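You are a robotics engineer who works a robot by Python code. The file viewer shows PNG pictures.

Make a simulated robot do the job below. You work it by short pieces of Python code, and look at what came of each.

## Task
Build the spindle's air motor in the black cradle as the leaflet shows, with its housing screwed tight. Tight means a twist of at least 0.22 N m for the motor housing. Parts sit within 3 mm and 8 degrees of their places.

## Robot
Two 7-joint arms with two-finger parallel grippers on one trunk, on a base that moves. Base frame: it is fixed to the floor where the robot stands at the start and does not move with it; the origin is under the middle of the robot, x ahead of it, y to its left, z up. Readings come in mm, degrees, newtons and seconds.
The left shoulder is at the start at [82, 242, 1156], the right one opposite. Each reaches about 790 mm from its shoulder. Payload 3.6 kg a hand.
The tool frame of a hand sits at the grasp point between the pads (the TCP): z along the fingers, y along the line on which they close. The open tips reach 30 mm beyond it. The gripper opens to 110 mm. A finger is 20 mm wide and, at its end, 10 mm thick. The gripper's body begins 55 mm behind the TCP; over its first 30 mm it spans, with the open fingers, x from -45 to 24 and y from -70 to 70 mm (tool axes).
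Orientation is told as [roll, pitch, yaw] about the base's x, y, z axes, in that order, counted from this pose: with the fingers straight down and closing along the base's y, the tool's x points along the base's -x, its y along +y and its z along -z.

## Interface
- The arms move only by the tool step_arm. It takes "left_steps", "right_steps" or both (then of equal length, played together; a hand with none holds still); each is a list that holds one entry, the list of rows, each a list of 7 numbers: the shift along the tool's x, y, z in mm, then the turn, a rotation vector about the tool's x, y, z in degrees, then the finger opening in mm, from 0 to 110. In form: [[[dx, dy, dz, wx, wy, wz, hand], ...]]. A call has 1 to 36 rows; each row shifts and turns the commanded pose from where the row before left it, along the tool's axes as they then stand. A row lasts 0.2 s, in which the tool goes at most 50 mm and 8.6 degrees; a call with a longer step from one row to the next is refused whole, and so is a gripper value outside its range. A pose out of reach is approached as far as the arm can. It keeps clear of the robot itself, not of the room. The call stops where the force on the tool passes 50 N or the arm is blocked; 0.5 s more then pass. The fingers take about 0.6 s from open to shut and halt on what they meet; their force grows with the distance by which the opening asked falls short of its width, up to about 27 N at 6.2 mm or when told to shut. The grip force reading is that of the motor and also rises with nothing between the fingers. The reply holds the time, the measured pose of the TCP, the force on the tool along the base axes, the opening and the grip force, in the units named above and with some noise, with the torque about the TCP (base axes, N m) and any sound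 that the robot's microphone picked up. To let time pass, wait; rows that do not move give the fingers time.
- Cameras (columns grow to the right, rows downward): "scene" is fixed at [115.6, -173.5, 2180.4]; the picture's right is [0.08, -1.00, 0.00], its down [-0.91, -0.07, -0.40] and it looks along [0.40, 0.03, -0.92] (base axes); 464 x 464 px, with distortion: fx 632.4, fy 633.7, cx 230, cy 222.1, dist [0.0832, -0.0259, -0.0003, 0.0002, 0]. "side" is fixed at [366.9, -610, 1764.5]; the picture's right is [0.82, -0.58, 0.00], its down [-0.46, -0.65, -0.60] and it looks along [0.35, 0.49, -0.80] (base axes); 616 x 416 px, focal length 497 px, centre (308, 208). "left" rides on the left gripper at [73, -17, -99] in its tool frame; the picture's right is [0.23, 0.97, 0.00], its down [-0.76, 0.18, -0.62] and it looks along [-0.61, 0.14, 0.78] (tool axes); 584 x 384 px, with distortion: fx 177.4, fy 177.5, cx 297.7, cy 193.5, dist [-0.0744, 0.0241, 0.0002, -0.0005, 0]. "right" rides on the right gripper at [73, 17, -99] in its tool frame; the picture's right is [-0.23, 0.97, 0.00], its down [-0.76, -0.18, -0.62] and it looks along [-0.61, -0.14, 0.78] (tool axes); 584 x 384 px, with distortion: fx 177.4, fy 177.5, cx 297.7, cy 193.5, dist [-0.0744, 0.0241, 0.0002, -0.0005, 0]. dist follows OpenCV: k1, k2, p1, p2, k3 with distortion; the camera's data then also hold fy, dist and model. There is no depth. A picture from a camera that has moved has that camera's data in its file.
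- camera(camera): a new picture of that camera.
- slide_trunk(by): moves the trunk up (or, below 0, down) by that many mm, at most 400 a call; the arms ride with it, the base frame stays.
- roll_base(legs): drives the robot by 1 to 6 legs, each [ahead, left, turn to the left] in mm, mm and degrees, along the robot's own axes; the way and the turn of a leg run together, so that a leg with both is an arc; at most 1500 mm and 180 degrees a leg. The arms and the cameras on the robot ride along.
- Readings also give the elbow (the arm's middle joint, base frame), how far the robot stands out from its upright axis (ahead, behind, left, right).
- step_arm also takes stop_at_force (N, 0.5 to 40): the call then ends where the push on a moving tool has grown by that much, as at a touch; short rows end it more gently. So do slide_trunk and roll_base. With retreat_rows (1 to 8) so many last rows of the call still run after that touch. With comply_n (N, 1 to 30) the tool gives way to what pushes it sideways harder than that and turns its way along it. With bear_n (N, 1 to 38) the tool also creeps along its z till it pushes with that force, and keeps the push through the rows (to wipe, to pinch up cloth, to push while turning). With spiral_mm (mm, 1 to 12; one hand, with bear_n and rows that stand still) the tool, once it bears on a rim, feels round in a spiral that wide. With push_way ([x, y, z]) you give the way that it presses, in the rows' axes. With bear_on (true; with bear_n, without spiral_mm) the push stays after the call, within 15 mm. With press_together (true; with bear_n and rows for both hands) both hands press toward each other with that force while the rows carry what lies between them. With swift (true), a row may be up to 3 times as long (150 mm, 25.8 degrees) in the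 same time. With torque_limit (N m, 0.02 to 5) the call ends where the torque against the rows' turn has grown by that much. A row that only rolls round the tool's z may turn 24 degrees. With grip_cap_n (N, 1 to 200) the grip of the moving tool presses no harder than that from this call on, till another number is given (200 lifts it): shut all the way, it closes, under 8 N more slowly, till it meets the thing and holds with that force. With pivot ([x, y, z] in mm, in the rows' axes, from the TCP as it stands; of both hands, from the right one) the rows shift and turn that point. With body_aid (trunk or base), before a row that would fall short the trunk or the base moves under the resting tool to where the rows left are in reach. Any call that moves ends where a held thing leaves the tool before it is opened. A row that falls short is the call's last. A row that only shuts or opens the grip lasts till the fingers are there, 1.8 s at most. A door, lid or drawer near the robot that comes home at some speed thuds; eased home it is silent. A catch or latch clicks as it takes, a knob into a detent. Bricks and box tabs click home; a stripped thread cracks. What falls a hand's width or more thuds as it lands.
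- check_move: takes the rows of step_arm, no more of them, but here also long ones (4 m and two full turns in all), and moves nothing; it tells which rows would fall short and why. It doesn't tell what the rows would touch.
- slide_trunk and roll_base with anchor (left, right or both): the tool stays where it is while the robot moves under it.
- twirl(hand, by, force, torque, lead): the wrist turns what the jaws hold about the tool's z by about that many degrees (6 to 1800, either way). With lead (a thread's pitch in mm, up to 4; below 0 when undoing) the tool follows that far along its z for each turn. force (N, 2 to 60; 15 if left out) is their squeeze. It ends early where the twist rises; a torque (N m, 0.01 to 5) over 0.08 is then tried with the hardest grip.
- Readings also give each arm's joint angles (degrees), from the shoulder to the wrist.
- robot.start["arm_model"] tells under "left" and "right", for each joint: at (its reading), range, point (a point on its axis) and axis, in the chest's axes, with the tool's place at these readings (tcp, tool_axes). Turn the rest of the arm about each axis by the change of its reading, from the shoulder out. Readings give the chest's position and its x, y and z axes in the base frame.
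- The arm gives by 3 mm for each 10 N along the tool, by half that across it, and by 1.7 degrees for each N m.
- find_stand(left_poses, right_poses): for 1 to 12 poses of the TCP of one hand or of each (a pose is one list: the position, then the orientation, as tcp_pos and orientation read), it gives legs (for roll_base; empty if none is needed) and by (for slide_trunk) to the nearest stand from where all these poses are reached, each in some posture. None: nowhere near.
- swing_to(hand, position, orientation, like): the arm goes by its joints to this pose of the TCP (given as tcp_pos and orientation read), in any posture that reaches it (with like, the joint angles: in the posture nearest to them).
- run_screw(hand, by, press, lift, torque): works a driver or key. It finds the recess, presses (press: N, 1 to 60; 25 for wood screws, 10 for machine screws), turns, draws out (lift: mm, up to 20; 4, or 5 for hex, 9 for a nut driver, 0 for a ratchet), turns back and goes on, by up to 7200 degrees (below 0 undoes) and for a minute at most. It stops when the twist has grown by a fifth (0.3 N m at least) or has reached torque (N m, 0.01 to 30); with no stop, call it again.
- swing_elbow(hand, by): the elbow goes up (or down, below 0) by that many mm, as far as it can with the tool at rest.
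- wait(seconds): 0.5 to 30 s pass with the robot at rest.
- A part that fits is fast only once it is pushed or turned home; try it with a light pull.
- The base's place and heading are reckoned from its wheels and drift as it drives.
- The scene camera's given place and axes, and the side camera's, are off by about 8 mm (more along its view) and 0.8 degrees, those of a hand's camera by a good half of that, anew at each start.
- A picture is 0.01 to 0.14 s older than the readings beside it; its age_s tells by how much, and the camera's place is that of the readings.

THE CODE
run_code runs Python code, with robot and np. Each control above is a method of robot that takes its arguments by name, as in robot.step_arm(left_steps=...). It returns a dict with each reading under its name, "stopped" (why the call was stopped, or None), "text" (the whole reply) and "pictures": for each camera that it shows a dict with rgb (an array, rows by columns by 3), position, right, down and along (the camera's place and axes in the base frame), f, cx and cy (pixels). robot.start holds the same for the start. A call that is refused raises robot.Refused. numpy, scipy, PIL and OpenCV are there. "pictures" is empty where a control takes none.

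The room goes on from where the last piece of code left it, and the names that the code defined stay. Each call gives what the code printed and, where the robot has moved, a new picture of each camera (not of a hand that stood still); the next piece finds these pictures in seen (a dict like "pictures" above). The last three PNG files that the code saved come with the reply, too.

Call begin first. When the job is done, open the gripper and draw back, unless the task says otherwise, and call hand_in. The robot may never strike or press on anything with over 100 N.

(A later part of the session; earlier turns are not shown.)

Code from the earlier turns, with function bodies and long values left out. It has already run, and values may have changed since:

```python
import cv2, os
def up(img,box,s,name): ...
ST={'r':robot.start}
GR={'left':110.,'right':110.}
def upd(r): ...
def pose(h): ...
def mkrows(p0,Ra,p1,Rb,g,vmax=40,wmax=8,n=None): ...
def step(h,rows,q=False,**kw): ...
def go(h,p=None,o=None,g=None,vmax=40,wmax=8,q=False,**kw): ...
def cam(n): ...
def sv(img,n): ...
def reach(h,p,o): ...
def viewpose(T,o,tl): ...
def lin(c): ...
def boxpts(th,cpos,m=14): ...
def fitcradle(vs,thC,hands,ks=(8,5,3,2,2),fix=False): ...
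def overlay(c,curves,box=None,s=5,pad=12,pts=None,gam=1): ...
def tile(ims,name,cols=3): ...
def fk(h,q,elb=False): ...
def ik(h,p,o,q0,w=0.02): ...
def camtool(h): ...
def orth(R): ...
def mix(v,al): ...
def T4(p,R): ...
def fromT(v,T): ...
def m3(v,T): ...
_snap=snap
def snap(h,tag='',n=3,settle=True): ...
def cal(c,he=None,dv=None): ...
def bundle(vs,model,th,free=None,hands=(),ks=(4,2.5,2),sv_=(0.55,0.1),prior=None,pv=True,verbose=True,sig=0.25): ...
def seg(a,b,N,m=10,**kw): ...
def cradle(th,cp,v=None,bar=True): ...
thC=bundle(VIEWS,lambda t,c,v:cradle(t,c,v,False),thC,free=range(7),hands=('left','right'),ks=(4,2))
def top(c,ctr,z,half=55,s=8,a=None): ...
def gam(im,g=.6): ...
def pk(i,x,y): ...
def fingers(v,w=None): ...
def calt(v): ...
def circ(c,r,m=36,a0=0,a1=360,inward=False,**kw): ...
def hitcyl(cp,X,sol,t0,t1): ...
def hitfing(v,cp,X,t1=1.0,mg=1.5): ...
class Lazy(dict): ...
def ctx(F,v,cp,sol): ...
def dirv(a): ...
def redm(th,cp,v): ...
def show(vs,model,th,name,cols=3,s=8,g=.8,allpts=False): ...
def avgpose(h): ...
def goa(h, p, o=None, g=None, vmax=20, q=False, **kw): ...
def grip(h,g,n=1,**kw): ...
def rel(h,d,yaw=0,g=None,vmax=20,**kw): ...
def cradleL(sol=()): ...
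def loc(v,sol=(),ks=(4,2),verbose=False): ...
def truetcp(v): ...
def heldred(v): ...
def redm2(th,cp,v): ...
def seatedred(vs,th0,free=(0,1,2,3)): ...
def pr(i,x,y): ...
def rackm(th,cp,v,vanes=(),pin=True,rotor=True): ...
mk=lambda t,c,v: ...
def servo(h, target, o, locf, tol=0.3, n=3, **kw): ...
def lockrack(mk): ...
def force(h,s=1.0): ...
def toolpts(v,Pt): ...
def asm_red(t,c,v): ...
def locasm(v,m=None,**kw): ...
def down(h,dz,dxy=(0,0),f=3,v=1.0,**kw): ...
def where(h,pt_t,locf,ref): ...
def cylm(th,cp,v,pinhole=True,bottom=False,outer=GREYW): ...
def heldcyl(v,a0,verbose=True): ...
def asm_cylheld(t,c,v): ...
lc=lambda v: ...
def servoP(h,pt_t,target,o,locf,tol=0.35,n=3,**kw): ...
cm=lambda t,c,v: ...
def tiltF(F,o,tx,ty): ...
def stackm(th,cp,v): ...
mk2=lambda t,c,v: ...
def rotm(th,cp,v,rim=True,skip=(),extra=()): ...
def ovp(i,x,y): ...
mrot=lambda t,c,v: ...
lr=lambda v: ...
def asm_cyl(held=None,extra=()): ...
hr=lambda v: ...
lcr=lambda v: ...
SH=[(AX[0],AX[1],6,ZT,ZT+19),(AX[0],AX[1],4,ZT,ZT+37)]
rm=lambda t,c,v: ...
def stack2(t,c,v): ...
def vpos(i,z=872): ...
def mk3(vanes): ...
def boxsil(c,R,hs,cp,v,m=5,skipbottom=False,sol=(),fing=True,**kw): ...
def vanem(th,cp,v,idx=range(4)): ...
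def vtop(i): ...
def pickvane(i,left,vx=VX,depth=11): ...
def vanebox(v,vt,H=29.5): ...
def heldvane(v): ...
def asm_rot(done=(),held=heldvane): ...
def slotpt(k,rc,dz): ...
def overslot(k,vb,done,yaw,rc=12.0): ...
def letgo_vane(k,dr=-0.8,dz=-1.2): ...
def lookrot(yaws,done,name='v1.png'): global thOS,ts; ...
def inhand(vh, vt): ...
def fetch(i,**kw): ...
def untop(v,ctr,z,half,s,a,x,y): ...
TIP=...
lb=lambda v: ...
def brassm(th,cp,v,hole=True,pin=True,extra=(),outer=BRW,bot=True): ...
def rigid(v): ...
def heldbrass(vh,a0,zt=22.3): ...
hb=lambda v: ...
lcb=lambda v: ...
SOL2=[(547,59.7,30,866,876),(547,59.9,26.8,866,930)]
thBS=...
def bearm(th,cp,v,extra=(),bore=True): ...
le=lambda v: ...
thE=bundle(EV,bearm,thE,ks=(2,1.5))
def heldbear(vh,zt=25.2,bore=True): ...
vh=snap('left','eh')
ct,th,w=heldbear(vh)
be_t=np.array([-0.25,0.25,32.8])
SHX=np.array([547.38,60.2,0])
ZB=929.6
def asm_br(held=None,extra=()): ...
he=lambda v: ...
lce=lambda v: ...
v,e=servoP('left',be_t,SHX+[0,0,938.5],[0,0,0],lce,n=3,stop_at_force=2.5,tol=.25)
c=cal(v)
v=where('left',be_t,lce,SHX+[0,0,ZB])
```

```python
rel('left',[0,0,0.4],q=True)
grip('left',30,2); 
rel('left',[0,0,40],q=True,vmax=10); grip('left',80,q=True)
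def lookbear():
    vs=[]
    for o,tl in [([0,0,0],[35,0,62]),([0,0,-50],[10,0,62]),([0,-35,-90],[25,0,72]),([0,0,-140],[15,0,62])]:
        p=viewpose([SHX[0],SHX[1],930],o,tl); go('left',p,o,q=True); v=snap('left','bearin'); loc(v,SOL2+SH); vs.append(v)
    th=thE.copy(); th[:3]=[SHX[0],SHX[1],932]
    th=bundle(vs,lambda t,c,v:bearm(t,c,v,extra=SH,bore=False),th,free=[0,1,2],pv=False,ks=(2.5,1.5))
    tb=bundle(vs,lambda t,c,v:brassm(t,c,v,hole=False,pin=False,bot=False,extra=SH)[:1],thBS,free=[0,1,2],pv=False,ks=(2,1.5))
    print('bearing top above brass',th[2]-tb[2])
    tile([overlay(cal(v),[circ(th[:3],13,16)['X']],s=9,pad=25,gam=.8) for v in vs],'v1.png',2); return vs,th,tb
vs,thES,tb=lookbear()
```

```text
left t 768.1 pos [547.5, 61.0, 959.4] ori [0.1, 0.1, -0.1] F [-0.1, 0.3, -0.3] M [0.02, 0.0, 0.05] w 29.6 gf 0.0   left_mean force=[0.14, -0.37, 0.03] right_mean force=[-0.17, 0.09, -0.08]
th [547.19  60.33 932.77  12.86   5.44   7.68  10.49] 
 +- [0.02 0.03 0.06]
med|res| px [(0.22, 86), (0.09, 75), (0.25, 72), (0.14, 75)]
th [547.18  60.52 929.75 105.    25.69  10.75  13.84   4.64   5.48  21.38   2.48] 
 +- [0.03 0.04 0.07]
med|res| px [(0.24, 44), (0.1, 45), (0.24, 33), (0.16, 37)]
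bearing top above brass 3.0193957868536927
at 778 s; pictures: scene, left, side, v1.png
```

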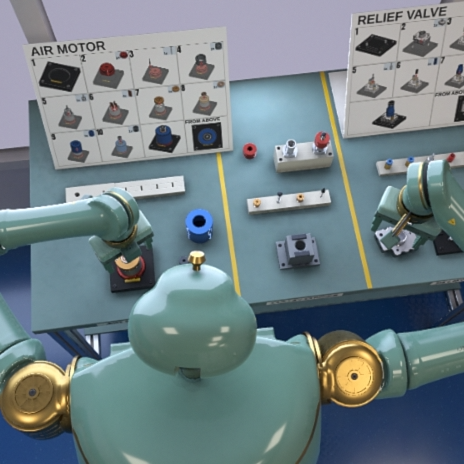

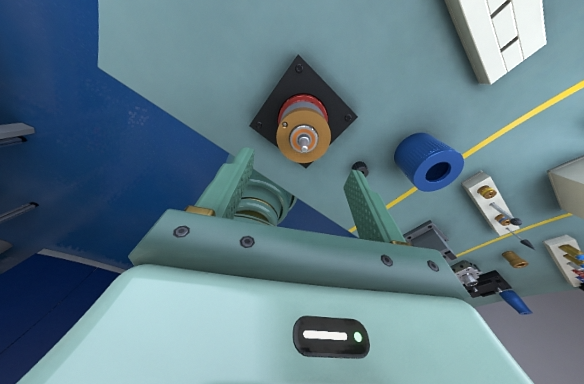

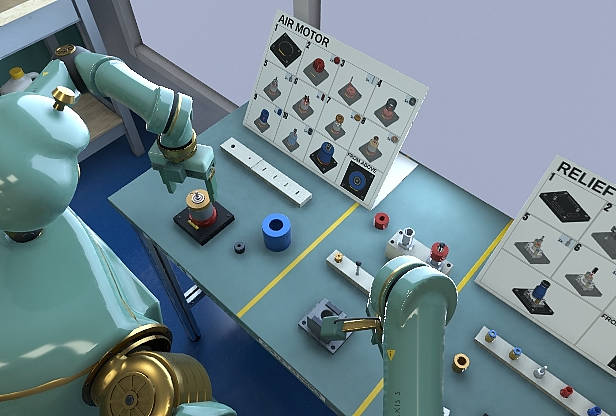

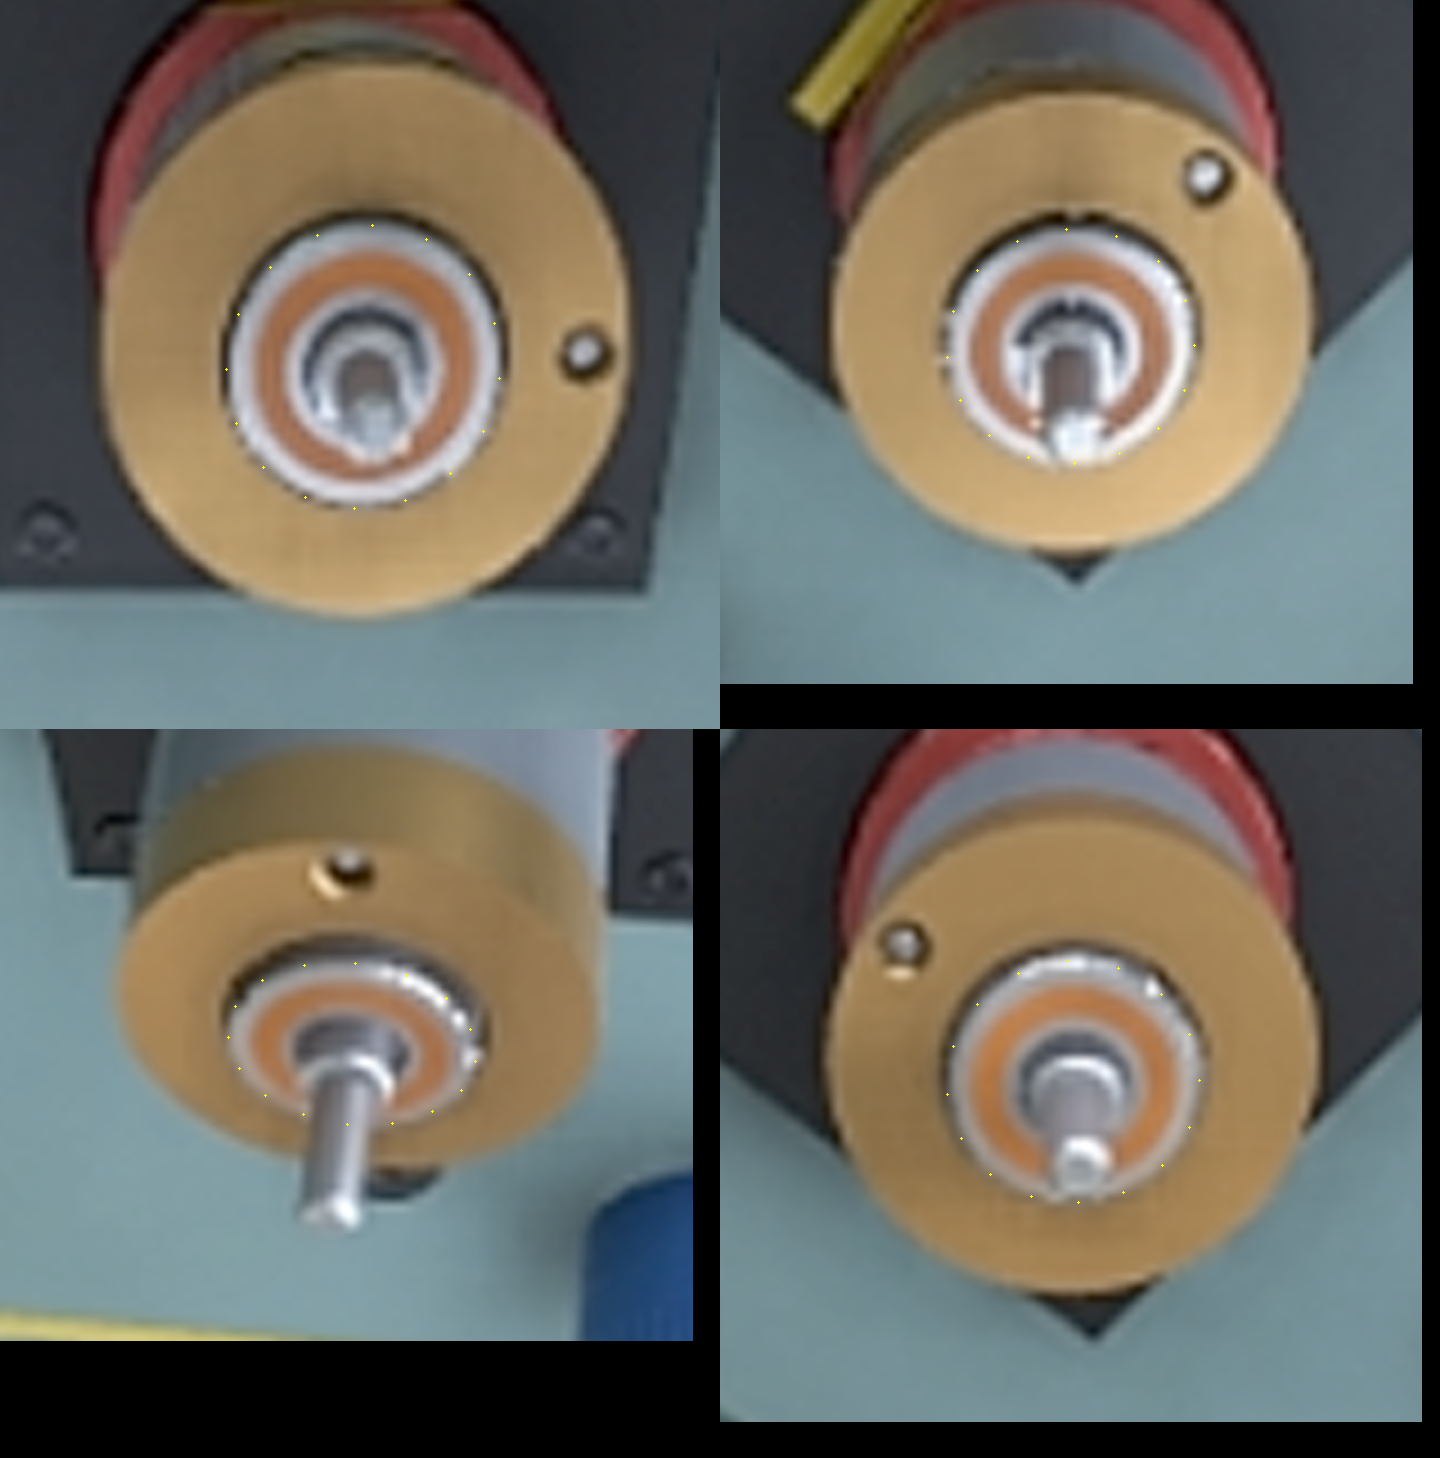

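```python
SHX=np.array([547.2,60.35,0]); ft=np.array([0,0.3,30.])
go('left',[SHX[0],SHX[1],1000],[0,0,-77],q=True,g=15)
lcn=lambda v:locasm(v,asm_br(None,[(SHX[0],SHX[1],14.5,929,933.5)]))
v,e=servoP('left',ft,SHX+[0,0,958],[0,0,-77],lcn,n=2,stop_at_force=3)
r=down('left',20,e[:2]*.5,f=3,v=2)
r=down('left',8,(0,0),f=3,v=0.6)
v=where('left',ft,lcn,SHX+[0,0,932.8])
step('left',[[0,0,0,0,0,0,15]]*8,bear_n=15)
v=where('left',ft,lcn,SHX+[0,0,932.8])
rel('left',[0,0,45],q=True,vmax=10)
go('left',[600,-20,1010],[0,0,-40],q=True,g=100)
HO=np.array([655,-82,915.]); HV=[]
for o,tl in [([0,0,-77],[25,0,80]),([0,0,-130],[10,0,75]),([0,0,-30],[10,0,75]),([0,-30,13],[15,0,85]),([0,0,13],[45,0,75]),([0,0,50],[10,0,75])]:
    p=viewpose(HO,o,tl); ok,t=reach('left',p,o)
    if ok: r=go('left',p,o,q=True,vmax=25); HV.append(snap('left','hous'))
    else: print(t)
tile([top(v,HO,915,50,6,0) for v in HV],'v1.png',3)
```

```text
err [ -0.25  -0.23 -11.44] [ 0.07 -0.22  0.03]
  err [ 1.18  0.18 -0.09] [0.04 0.28 0.02]
left t 784.7 pos [546.7, 61.3, 966.8] ori [0.3, 0.0, -77.0] F [0.1, -0.1, -0.3] M [-0.03, -0.02, 0.04] w 14.8 gf 0.0  
left t 787.1 pos [546.2, 60.8, 963.0] ori [0.3, 0.0, -77.0] F [-0.2, -0.2, 2.9] M [0.02, 0.03, 0.0] w 14.8 gf 0.1 STOP stopped in row 10 (left hand): the force on the tool changed by as much as was asked; the commanded pose now lies on the row's line, as far along as the tool got heard=snap
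  point-ref [ 0.01 -0.29  0.55] ori [  0.28  -0.08 -77.05] F [0.31, 0.9, 2.2] M [0.07, 0.02, 0.05]
left t 789.5 pos [546.3, 60.7, 962.9] ori [0.2, 0.0, -77.0] F [-1.1, 2.8, 15.4] M [0.03, 0.18, 0.0] w 14.8 gf 0.2   left_mean force=[-0.79, 2.15, 13.64] right_mean force=[0.0, 0.05, -0.18]
  point-ref [ 0.03 -0.35  0.48] ori [  0.24  -0.13 -77.04] F [-0.56, 1.79, 14.49] M [0.06, 0.17, -0.01]
at 807 s; pictures: scene, left, side, v1.png
```

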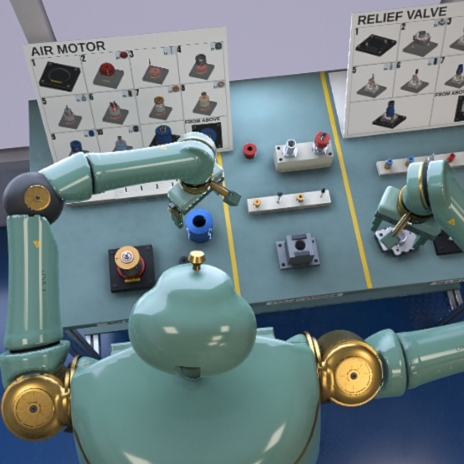

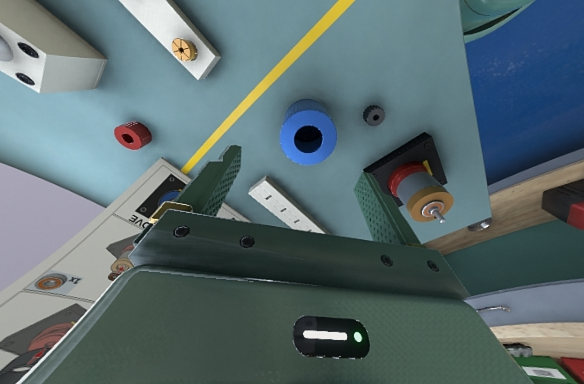

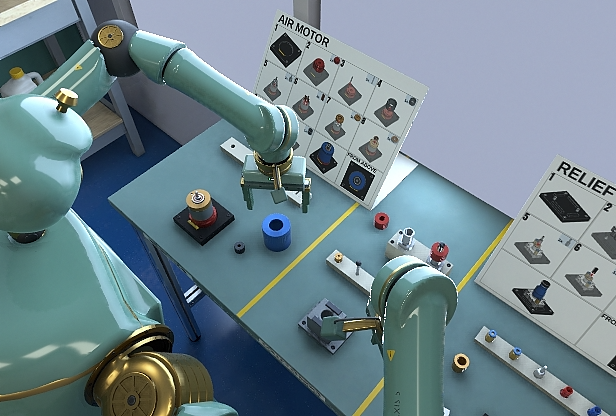

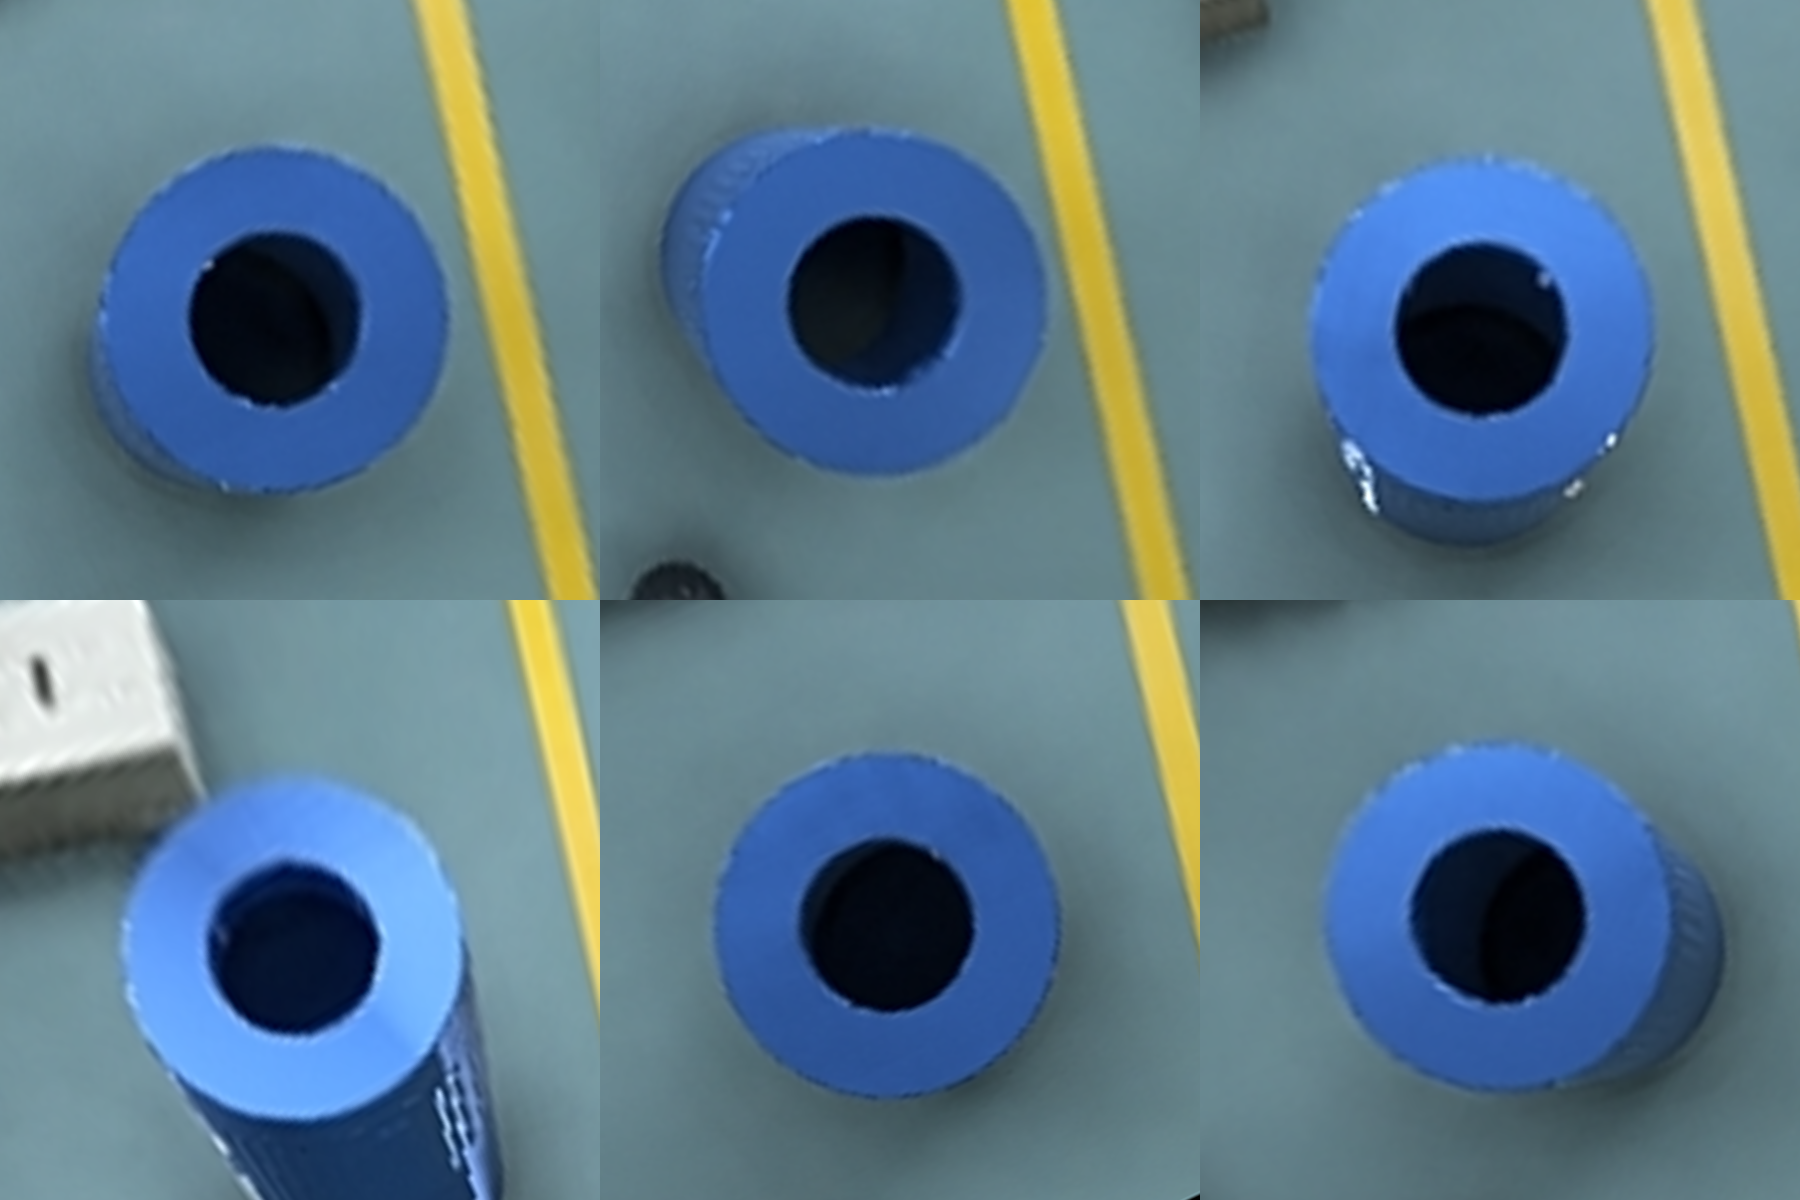

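```python
_upd=upd
def upd(r):
    if r.get('heard'): print('HEARD',r['heard'],'at',r.get('time_s'))
    return _upd(r)
BLW=[.5,.5,-.9]
def housm(th,cp,v,extra=(),bot=True,hole=True):
    x,y,zt,ro,H,rh=th[:6]; o=np.array([x,y,zt]); sol=[(x,y,ro,zt-H,zt)]+list(extra)
    F=[circ(o,ro,48,wt=BLW,sil=1,thr=6)]
    if hole: F.append(circ(o,rh,30,pol=1,thr=8))
    if bot: F.append(circ(o-[0,0,H],ro,48,wt=BLW,sil=1,thr=4,w=.6))
    return ctx(F,v,cp,sol)
thH=bundle(HV,housm,[651.5,-79.5,910,29.3,59,14.6],ks=(4,2.5,1.5))
lh=lambda v:bundle([v],housm,thH,free=[],ks=(3,1.5),verbose=False)
gp=np.array([0,0.3,-2.])
goa('left',[thH[0],thH[1],965],[0,0,13],g=76,q=True)
v,e=servoP('left',gp,thH[:3]+[0,0,40],[0,0,13],lh,n=2,stop_at_force=3)
rel('left',[e[0]*.5,e[1]*.5,-40+e[2]*.5],stop_at_force=3)
v,e=servoP('left',gp,thH[:3],[0,0,13],lh,n=2,stop_at_force=3)
show([HV[1],HV[3],v],housm,thH,'v1.png',3,s=6)
```

```text
th [652.66 -79.18 908.76  29.74  58.67  14.94] 
 +- [0.27 0.24 0.62 0.1  0.39 0.05]
med|res| px [(0.08, 79), (0.07, 81), (0.08, 82), (0.08, 82), (0.08, 86), (0.07, 82)]
  err [  0.8   -0.21 -17.18] [-0.1  -0.15  0.3 ]
  err [ 0.23 -0.9   0.24] [-0.1  -0.15  0.29]
left t 813.1 pos [651.9, -79.8, 907.3] ori [0.1, 0.3, 13.1] F [0.4, -0.6, 0.6] M [0.02, 0.0, -0.02] w 76.1 gf 0.1  
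  err [ 0.06  0.34 -0.36] [-0.07 -0.19 -0.2 ]
at 814 s; pictures: scene, left, side, v1.png
```

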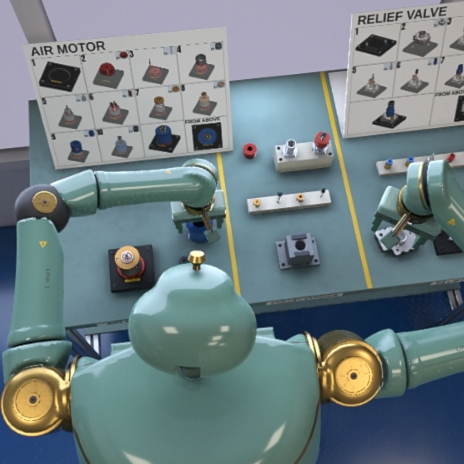

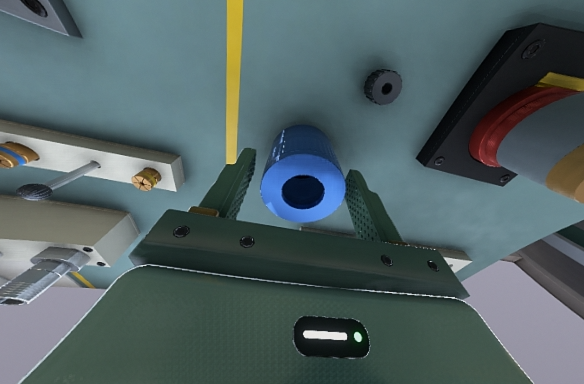

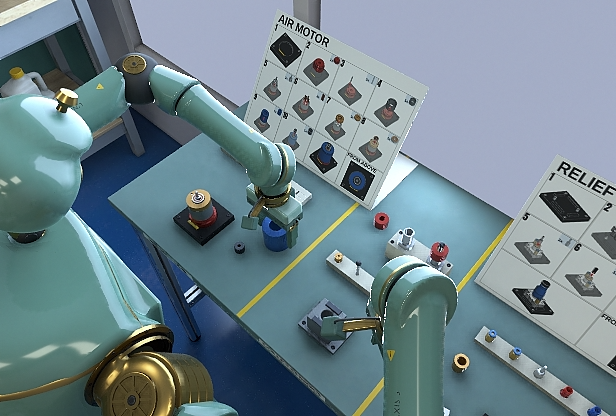

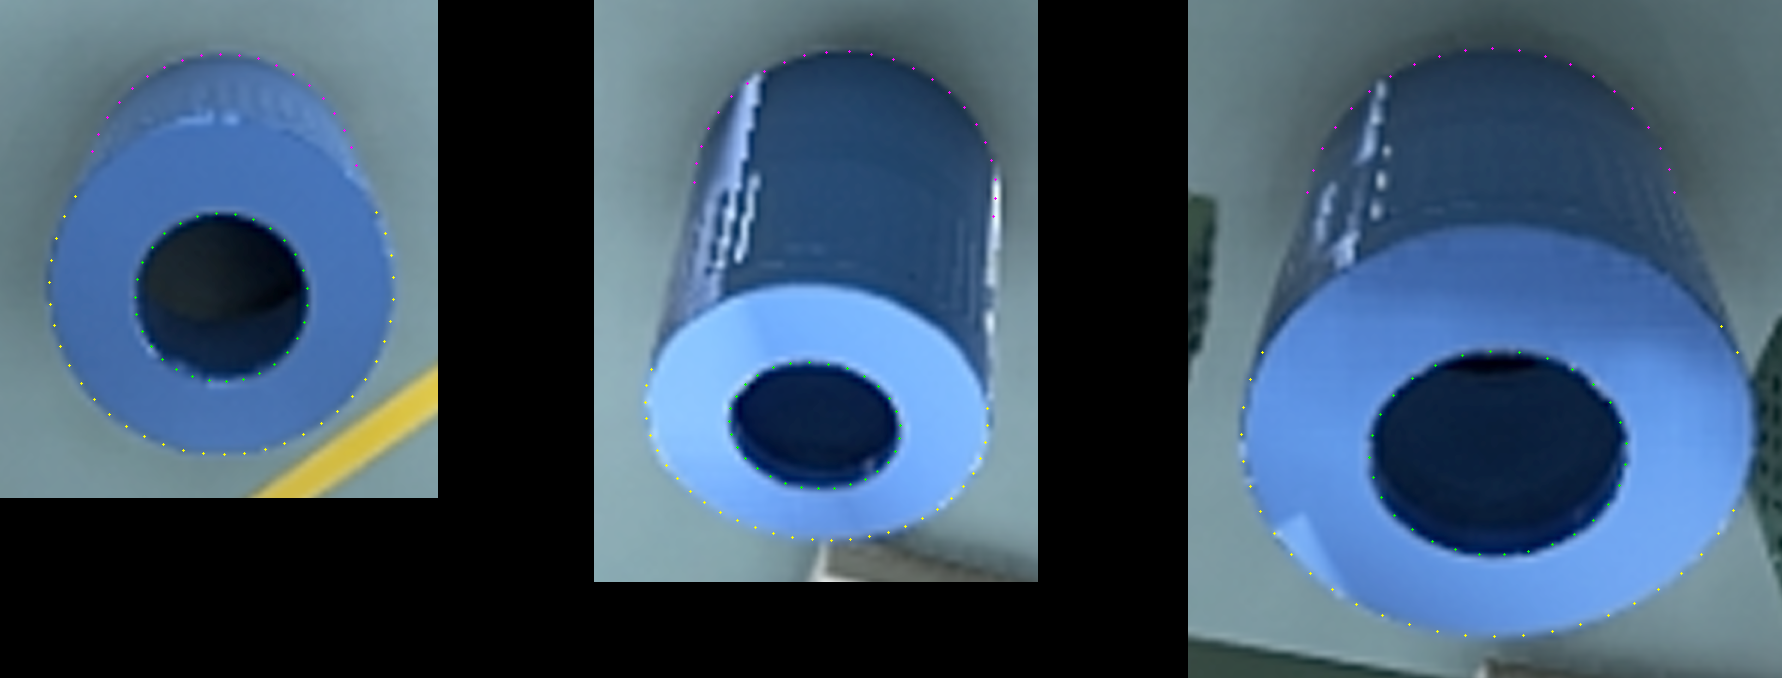

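```python
import inspect
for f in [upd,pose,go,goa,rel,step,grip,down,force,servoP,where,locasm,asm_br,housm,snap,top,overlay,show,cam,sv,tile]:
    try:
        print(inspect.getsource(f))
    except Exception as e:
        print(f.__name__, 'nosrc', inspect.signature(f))
print(ST['r']['text'])
```

```text
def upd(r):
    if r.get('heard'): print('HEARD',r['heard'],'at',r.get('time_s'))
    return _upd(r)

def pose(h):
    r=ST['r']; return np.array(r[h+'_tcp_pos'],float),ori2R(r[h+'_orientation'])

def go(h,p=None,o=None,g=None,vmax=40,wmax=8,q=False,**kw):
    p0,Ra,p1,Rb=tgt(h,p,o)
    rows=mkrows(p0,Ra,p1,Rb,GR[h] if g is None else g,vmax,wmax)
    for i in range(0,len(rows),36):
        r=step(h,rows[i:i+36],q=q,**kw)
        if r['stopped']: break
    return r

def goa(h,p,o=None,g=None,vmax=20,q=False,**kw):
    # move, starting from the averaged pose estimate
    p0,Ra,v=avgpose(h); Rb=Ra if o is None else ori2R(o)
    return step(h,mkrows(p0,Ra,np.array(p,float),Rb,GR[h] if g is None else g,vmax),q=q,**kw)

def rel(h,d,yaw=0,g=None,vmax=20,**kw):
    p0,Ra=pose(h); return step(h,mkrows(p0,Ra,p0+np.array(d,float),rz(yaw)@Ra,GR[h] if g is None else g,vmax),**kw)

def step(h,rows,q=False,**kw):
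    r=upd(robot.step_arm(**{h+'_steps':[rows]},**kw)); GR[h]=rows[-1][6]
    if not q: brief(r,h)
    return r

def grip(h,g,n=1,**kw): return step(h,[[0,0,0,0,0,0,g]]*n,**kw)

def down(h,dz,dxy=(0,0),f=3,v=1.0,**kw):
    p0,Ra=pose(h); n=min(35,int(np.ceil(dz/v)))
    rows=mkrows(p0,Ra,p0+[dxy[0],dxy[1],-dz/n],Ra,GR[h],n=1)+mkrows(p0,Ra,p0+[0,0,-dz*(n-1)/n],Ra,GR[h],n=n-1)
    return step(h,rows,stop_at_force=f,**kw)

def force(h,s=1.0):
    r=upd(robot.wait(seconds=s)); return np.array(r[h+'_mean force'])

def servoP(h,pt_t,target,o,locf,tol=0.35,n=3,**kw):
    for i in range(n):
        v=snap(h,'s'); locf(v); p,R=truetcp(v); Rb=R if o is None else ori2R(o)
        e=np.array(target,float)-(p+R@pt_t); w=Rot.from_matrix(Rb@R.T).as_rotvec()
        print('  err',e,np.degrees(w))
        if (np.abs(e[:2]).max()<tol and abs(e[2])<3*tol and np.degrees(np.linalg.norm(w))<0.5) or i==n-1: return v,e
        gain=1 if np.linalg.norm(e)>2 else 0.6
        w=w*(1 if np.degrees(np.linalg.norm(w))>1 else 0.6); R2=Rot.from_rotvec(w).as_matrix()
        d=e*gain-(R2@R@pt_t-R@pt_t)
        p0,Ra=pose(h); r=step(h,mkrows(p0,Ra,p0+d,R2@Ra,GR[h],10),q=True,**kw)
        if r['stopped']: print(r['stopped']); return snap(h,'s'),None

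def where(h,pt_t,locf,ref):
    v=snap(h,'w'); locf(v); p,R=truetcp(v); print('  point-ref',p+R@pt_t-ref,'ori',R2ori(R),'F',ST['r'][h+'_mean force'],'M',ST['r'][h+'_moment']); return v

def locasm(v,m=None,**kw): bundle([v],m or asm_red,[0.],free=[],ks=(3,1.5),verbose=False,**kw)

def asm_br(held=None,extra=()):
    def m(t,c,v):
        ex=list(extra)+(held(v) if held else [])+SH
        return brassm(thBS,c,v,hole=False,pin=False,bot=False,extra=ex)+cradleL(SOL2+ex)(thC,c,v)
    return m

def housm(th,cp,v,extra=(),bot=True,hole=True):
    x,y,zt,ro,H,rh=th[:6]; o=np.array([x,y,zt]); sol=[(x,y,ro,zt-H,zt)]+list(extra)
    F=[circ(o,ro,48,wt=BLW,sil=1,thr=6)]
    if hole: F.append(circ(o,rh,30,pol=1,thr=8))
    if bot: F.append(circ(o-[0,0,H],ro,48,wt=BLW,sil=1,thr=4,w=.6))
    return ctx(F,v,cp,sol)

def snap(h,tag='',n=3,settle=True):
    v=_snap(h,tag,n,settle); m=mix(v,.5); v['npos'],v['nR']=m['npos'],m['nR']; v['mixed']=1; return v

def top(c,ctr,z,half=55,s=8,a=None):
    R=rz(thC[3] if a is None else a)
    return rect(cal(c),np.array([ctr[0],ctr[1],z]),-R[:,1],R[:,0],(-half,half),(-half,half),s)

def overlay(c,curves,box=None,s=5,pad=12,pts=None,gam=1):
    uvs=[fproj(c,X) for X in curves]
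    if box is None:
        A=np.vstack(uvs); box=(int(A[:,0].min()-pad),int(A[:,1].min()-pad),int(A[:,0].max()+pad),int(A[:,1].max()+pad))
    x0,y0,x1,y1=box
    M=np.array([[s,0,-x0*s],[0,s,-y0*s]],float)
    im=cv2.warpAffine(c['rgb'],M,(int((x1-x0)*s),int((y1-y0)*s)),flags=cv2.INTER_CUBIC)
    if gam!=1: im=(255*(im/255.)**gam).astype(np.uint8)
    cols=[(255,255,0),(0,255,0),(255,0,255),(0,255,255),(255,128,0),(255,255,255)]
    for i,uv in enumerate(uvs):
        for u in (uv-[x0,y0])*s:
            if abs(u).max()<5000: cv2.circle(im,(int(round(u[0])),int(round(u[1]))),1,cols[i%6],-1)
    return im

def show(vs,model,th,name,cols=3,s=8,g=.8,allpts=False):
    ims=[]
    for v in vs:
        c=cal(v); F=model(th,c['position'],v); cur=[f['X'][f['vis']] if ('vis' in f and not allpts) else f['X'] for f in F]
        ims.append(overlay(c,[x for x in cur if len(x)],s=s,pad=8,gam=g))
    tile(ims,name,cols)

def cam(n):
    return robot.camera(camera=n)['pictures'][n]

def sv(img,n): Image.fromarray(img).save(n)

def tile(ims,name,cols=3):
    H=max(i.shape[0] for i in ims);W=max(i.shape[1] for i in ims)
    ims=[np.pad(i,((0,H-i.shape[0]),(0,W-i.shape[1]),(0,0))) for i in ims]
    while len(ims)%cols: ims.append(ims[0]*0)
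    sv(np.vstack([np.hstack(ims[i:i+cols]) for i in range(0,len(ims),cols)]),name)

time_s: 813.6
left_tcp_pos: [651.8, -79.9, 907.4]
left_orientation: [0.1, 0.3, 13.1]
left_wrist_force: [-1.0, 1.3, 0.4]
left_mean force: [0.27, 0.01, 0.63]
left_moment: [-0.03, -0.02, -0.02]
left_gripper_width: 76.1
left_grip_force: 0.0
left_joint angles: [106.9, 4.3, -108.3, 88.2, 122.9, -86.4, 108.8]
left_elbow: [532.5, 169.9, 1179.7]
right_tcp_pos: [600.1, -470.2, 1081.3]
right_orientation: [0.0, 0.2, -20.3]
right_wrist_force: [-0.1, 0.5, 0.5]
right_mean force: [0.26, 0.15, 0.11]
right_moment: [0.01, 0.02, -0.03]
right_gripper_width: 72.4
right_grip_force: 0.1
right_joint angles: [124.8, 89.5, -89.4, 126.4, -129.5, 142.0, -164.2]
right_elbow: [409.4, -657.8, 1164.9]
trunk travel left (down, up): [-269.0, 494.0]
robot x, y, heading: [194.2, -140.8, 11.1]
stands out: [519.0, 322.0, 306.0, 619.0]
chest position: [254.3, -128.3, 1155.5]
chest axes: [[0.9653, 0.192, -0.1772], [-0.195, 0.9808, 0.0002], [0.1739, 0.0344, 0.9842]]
at 814 s; pictures: none, as the robot has not moved
```

```python
a=cam('scene');b=cam('side');c=cam('left')
sv(up(a['rgb'],2),'a.png');sv(up(b['rgb'],2),'b.png');sv(up(c['rgb'],2),'c.png')
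print(GR, thH, SOL2, SH)
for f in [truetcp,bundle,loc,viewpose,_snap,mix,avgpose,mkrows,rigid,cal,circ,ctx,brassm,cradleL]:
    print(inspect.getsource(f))
```

```text
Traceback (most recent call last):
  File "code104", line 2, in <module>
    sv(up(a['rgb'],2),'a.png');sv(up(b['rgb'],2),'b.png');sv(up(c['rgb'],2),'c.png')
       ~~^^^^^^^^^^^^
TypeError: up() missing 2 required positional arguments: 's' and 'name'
at 814 s; pictures: none, as the robot has not moved
```

```python
def up2(img,s): return cv2.resize(img,None,fx=s,fy=s,interpolation=cv2.INTER_CUBIC)
sv(up2(a['rgb'],2),'a.png');sv(up2(b['rgb'],2),'b.png');sv(up2(c['rgb'],2),'c.png')
print(GR, thH, SOL2, SH)
```

```text
{'left': 76.0, 'right': 72.0} [652.66 -79.18 908.76  29.74  58.67  14.94] [(547, 59.7, 30, 866, 876), (547, 59.9, 26.8, 866, 930)] [(np.float64(546.78), np.float64(59.0), 6, 917.8, 936.8), (np.float64(546.78), np.float64(59.0), 4, 917.8, 954.8)]
at 814 s; pictures: a.png, b.png, c.png
```

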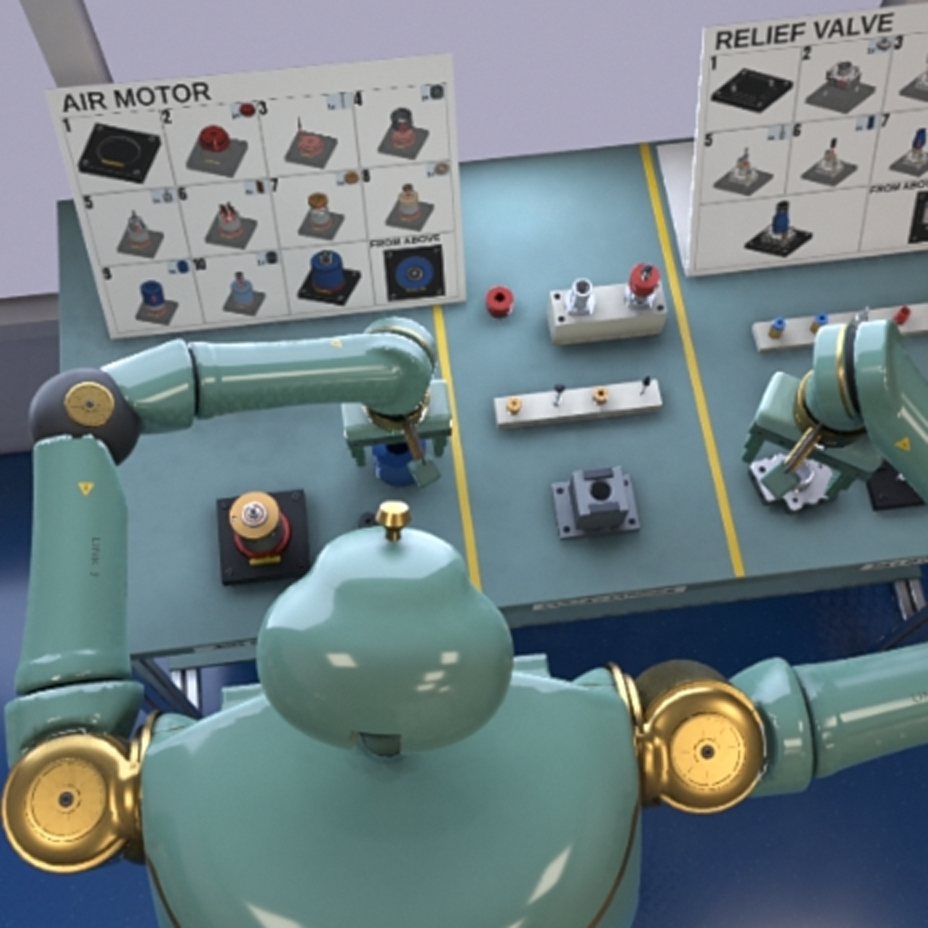

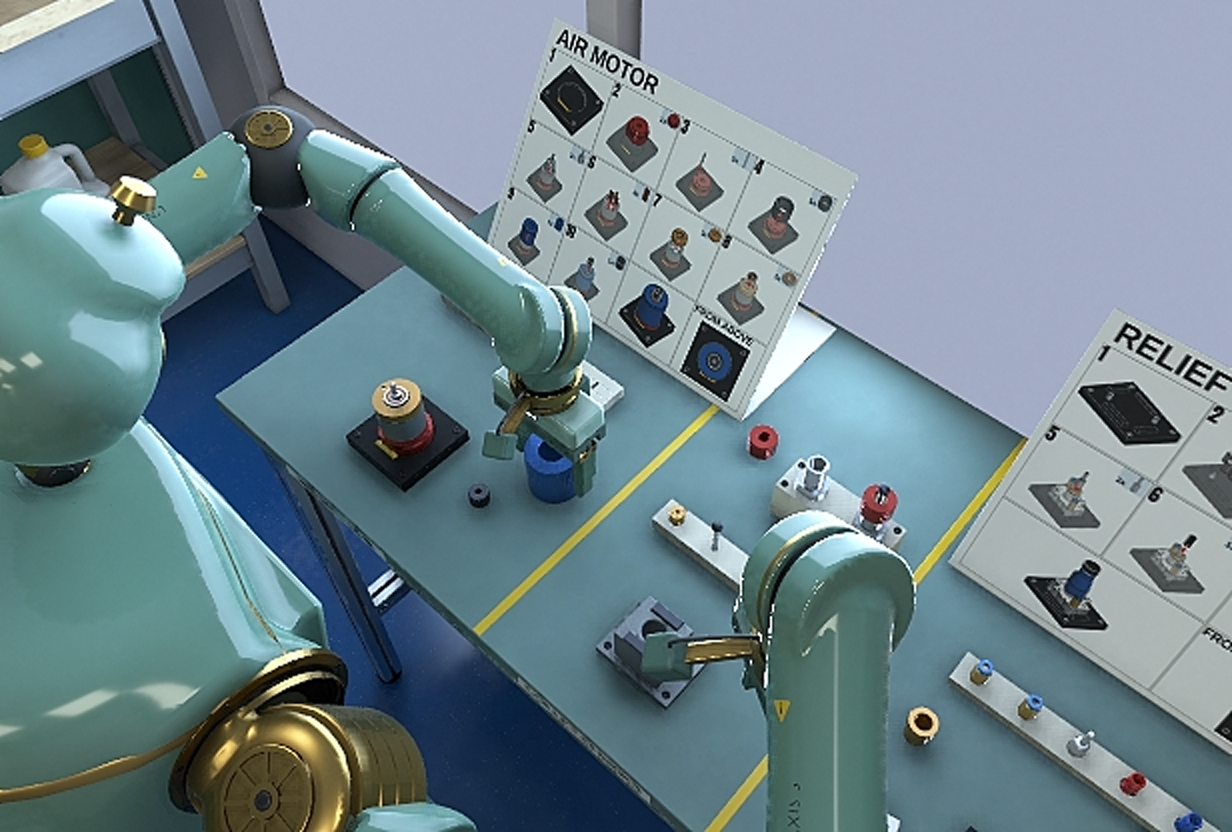

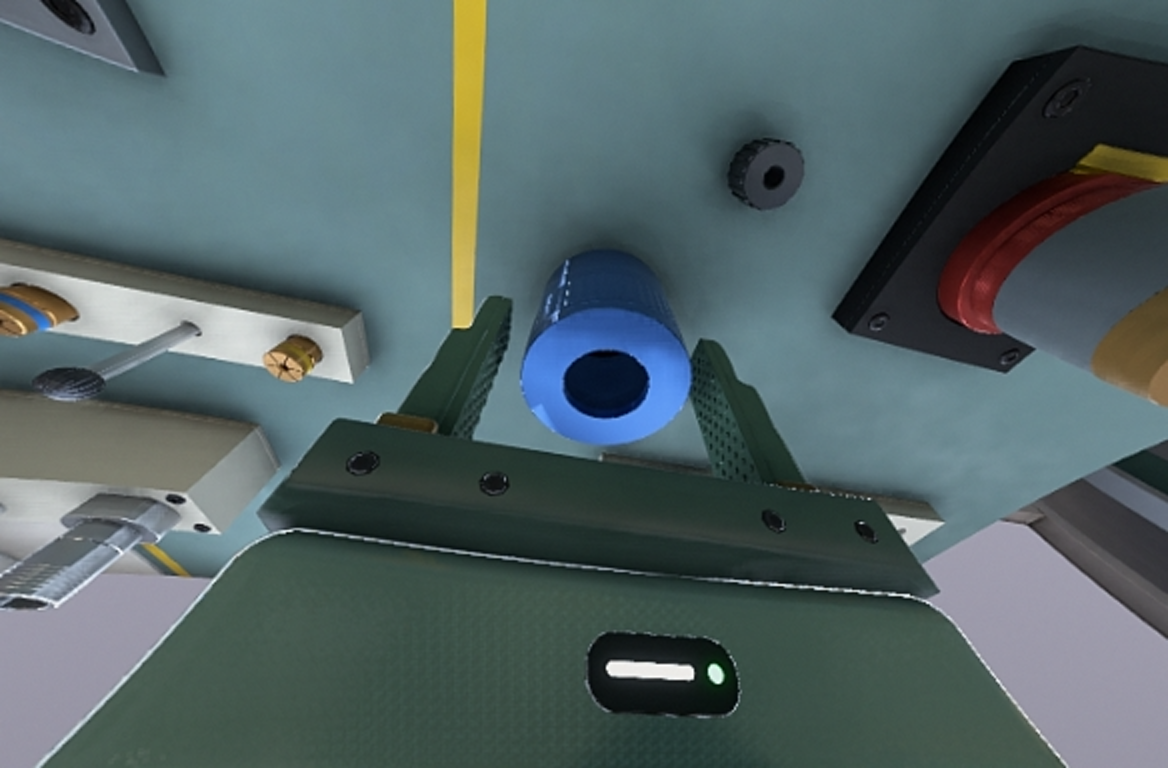

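```python
grip('left',64); grip('left',0,2,grip_cap_n=200)
print(force('left'))
v0=snap('left','hg')
rel('left',[0,0,25],vmax=8)
print(force('left'))
v1=snap('left','hg2')
sv(up2(v1['rgb'],2),'c.png')
```

```text
left t 814.6 pos [651.4, -78.9, 906.9] ori [0.1, 0.3, 13.1] F [1.2, 0.3, -0.6] M [0.01, 0.01, 0.03] w 64.4 gf 0.1   left_mean force=[-0.07, 0.11, 0.15] right_mean force=[0.14, -0.38, 0.08]
left t 815.3 pos [651.7, -79.0, 907.3] ori [0.1, -0.2, 13.3] F [0.4, 0.9, 1.5] M [0.0, 0.02, 0.0] w 59.3 gf 27.5   left_mean force=[-0.05, 0.14, 1.07] right_mean force=[0.18, 0.15, -0.03]
[-0.37  0.4   1.49]
left t 818.1 pos [652.3, -78.5, 931.9] ori [0.2, -0.2, 13.3] F [0.4, 0.0, -1.0] M [-0.01, 0.02, 0.01] w 59.3 gf 27.3  
[ 0.   -0.12 -0.94]
at 820 s; pictures: scene, left, side, c.png
```

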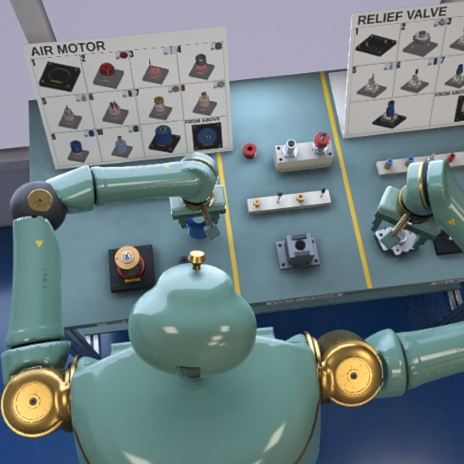

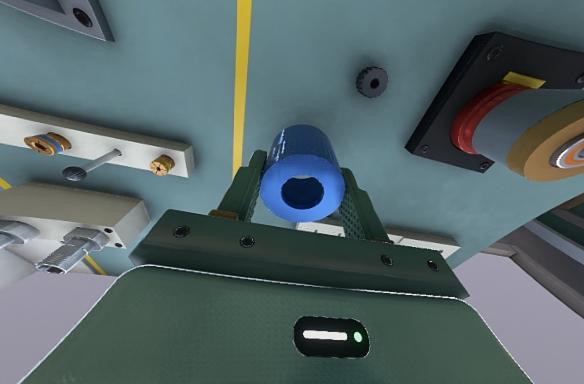

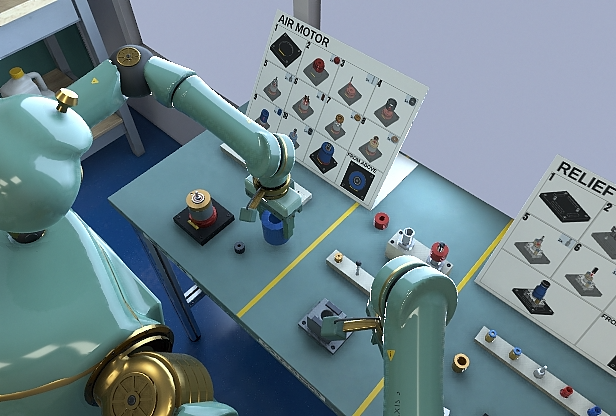

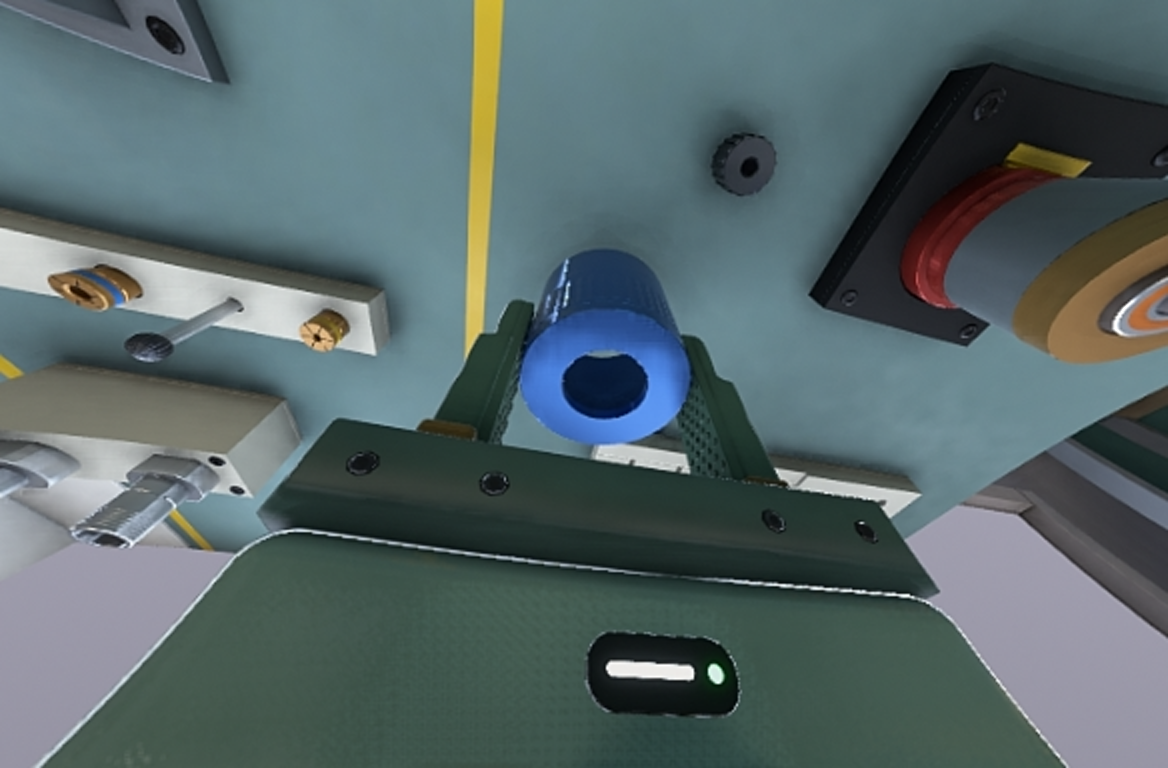

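```python
def heldH(th,cp,v):
    # th: top centre in tool frame x,y,z ; tilt of axis (tool x, y components) ; uses the rigid view
    p,R=v['tp'],v['tR']
    ax=np.array([th[3],th[4],1.]); ax/=np.linalg.norm(ax)
    e1=np.cross([0,1.,0],ax); e1/=np.linalg.norm(e1); e2=np.cross(ax,e1)
    def C(o,r,a0,a1,m,**kw):
        a=np.radians(np.linspace(a0,a1,m)); N=np.outer(np.cos(a),e1)+np.outer(np.sin(a),e2); T=np.outer(-np.sin(a),e1)+np.outer(np.cos(a),e2)
        return dict(X=(o+r*N)@R.T+p,T=T@R.T,N=N@R.T,**kw)
    o=np.array(th[:3])
    return [C(o,thH[3],-180,180,60,wt=BLW,thr=6),C(o,thH[5],-180,180,40,pol=1,thr=8),C(o+ax*thH[4],thH[3],-65,45,40,wt=BLW,thr=4)]
for v in (v0,v1):
    w=rigid(v)
    t=bundle([w],heldH,[0,0.3,-2,0,0],pv=False,ks=(3,2,1.5))
    print('bottom',t[:3]+thH[4]*np.array([t[3],t[4],1]))
    t2=bundle([w],heldH,[0,0.3,-2,0,0],free=[0,1,2],pv=False,ks=(3,2,1.5))
show([w],heldH,t,'a.png',1,8)
```

```text
th [-0.49  0.29 -1.77  0.   -0.  ] 
 +- [0.05 0.03 0.08 0.   0.  ]
med|res| px [(0.12, 139)]
bottom [-0.23  0.11 56.9 ]
th [-0.35  0.24 -1.83  0.    0.  ] 
 +- [0.05 0.03 0.08]
med|res| px [(0.15, 139)]
th [-0.45  0.31 -1.85  0.01 -0.  ] 
 +- [0.06 0.04 0.08 0.   0.  ]
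med|res| px [(0.15, 136)]
bottom [-0.15  0.09 56.81]
th [-0.28  0.24 -1.92  0.    0.  ] 
 +- [0.05 0.03 0.08]
med|res| px [(0.18, 135)]
at 820 s; pictures: a.png
```

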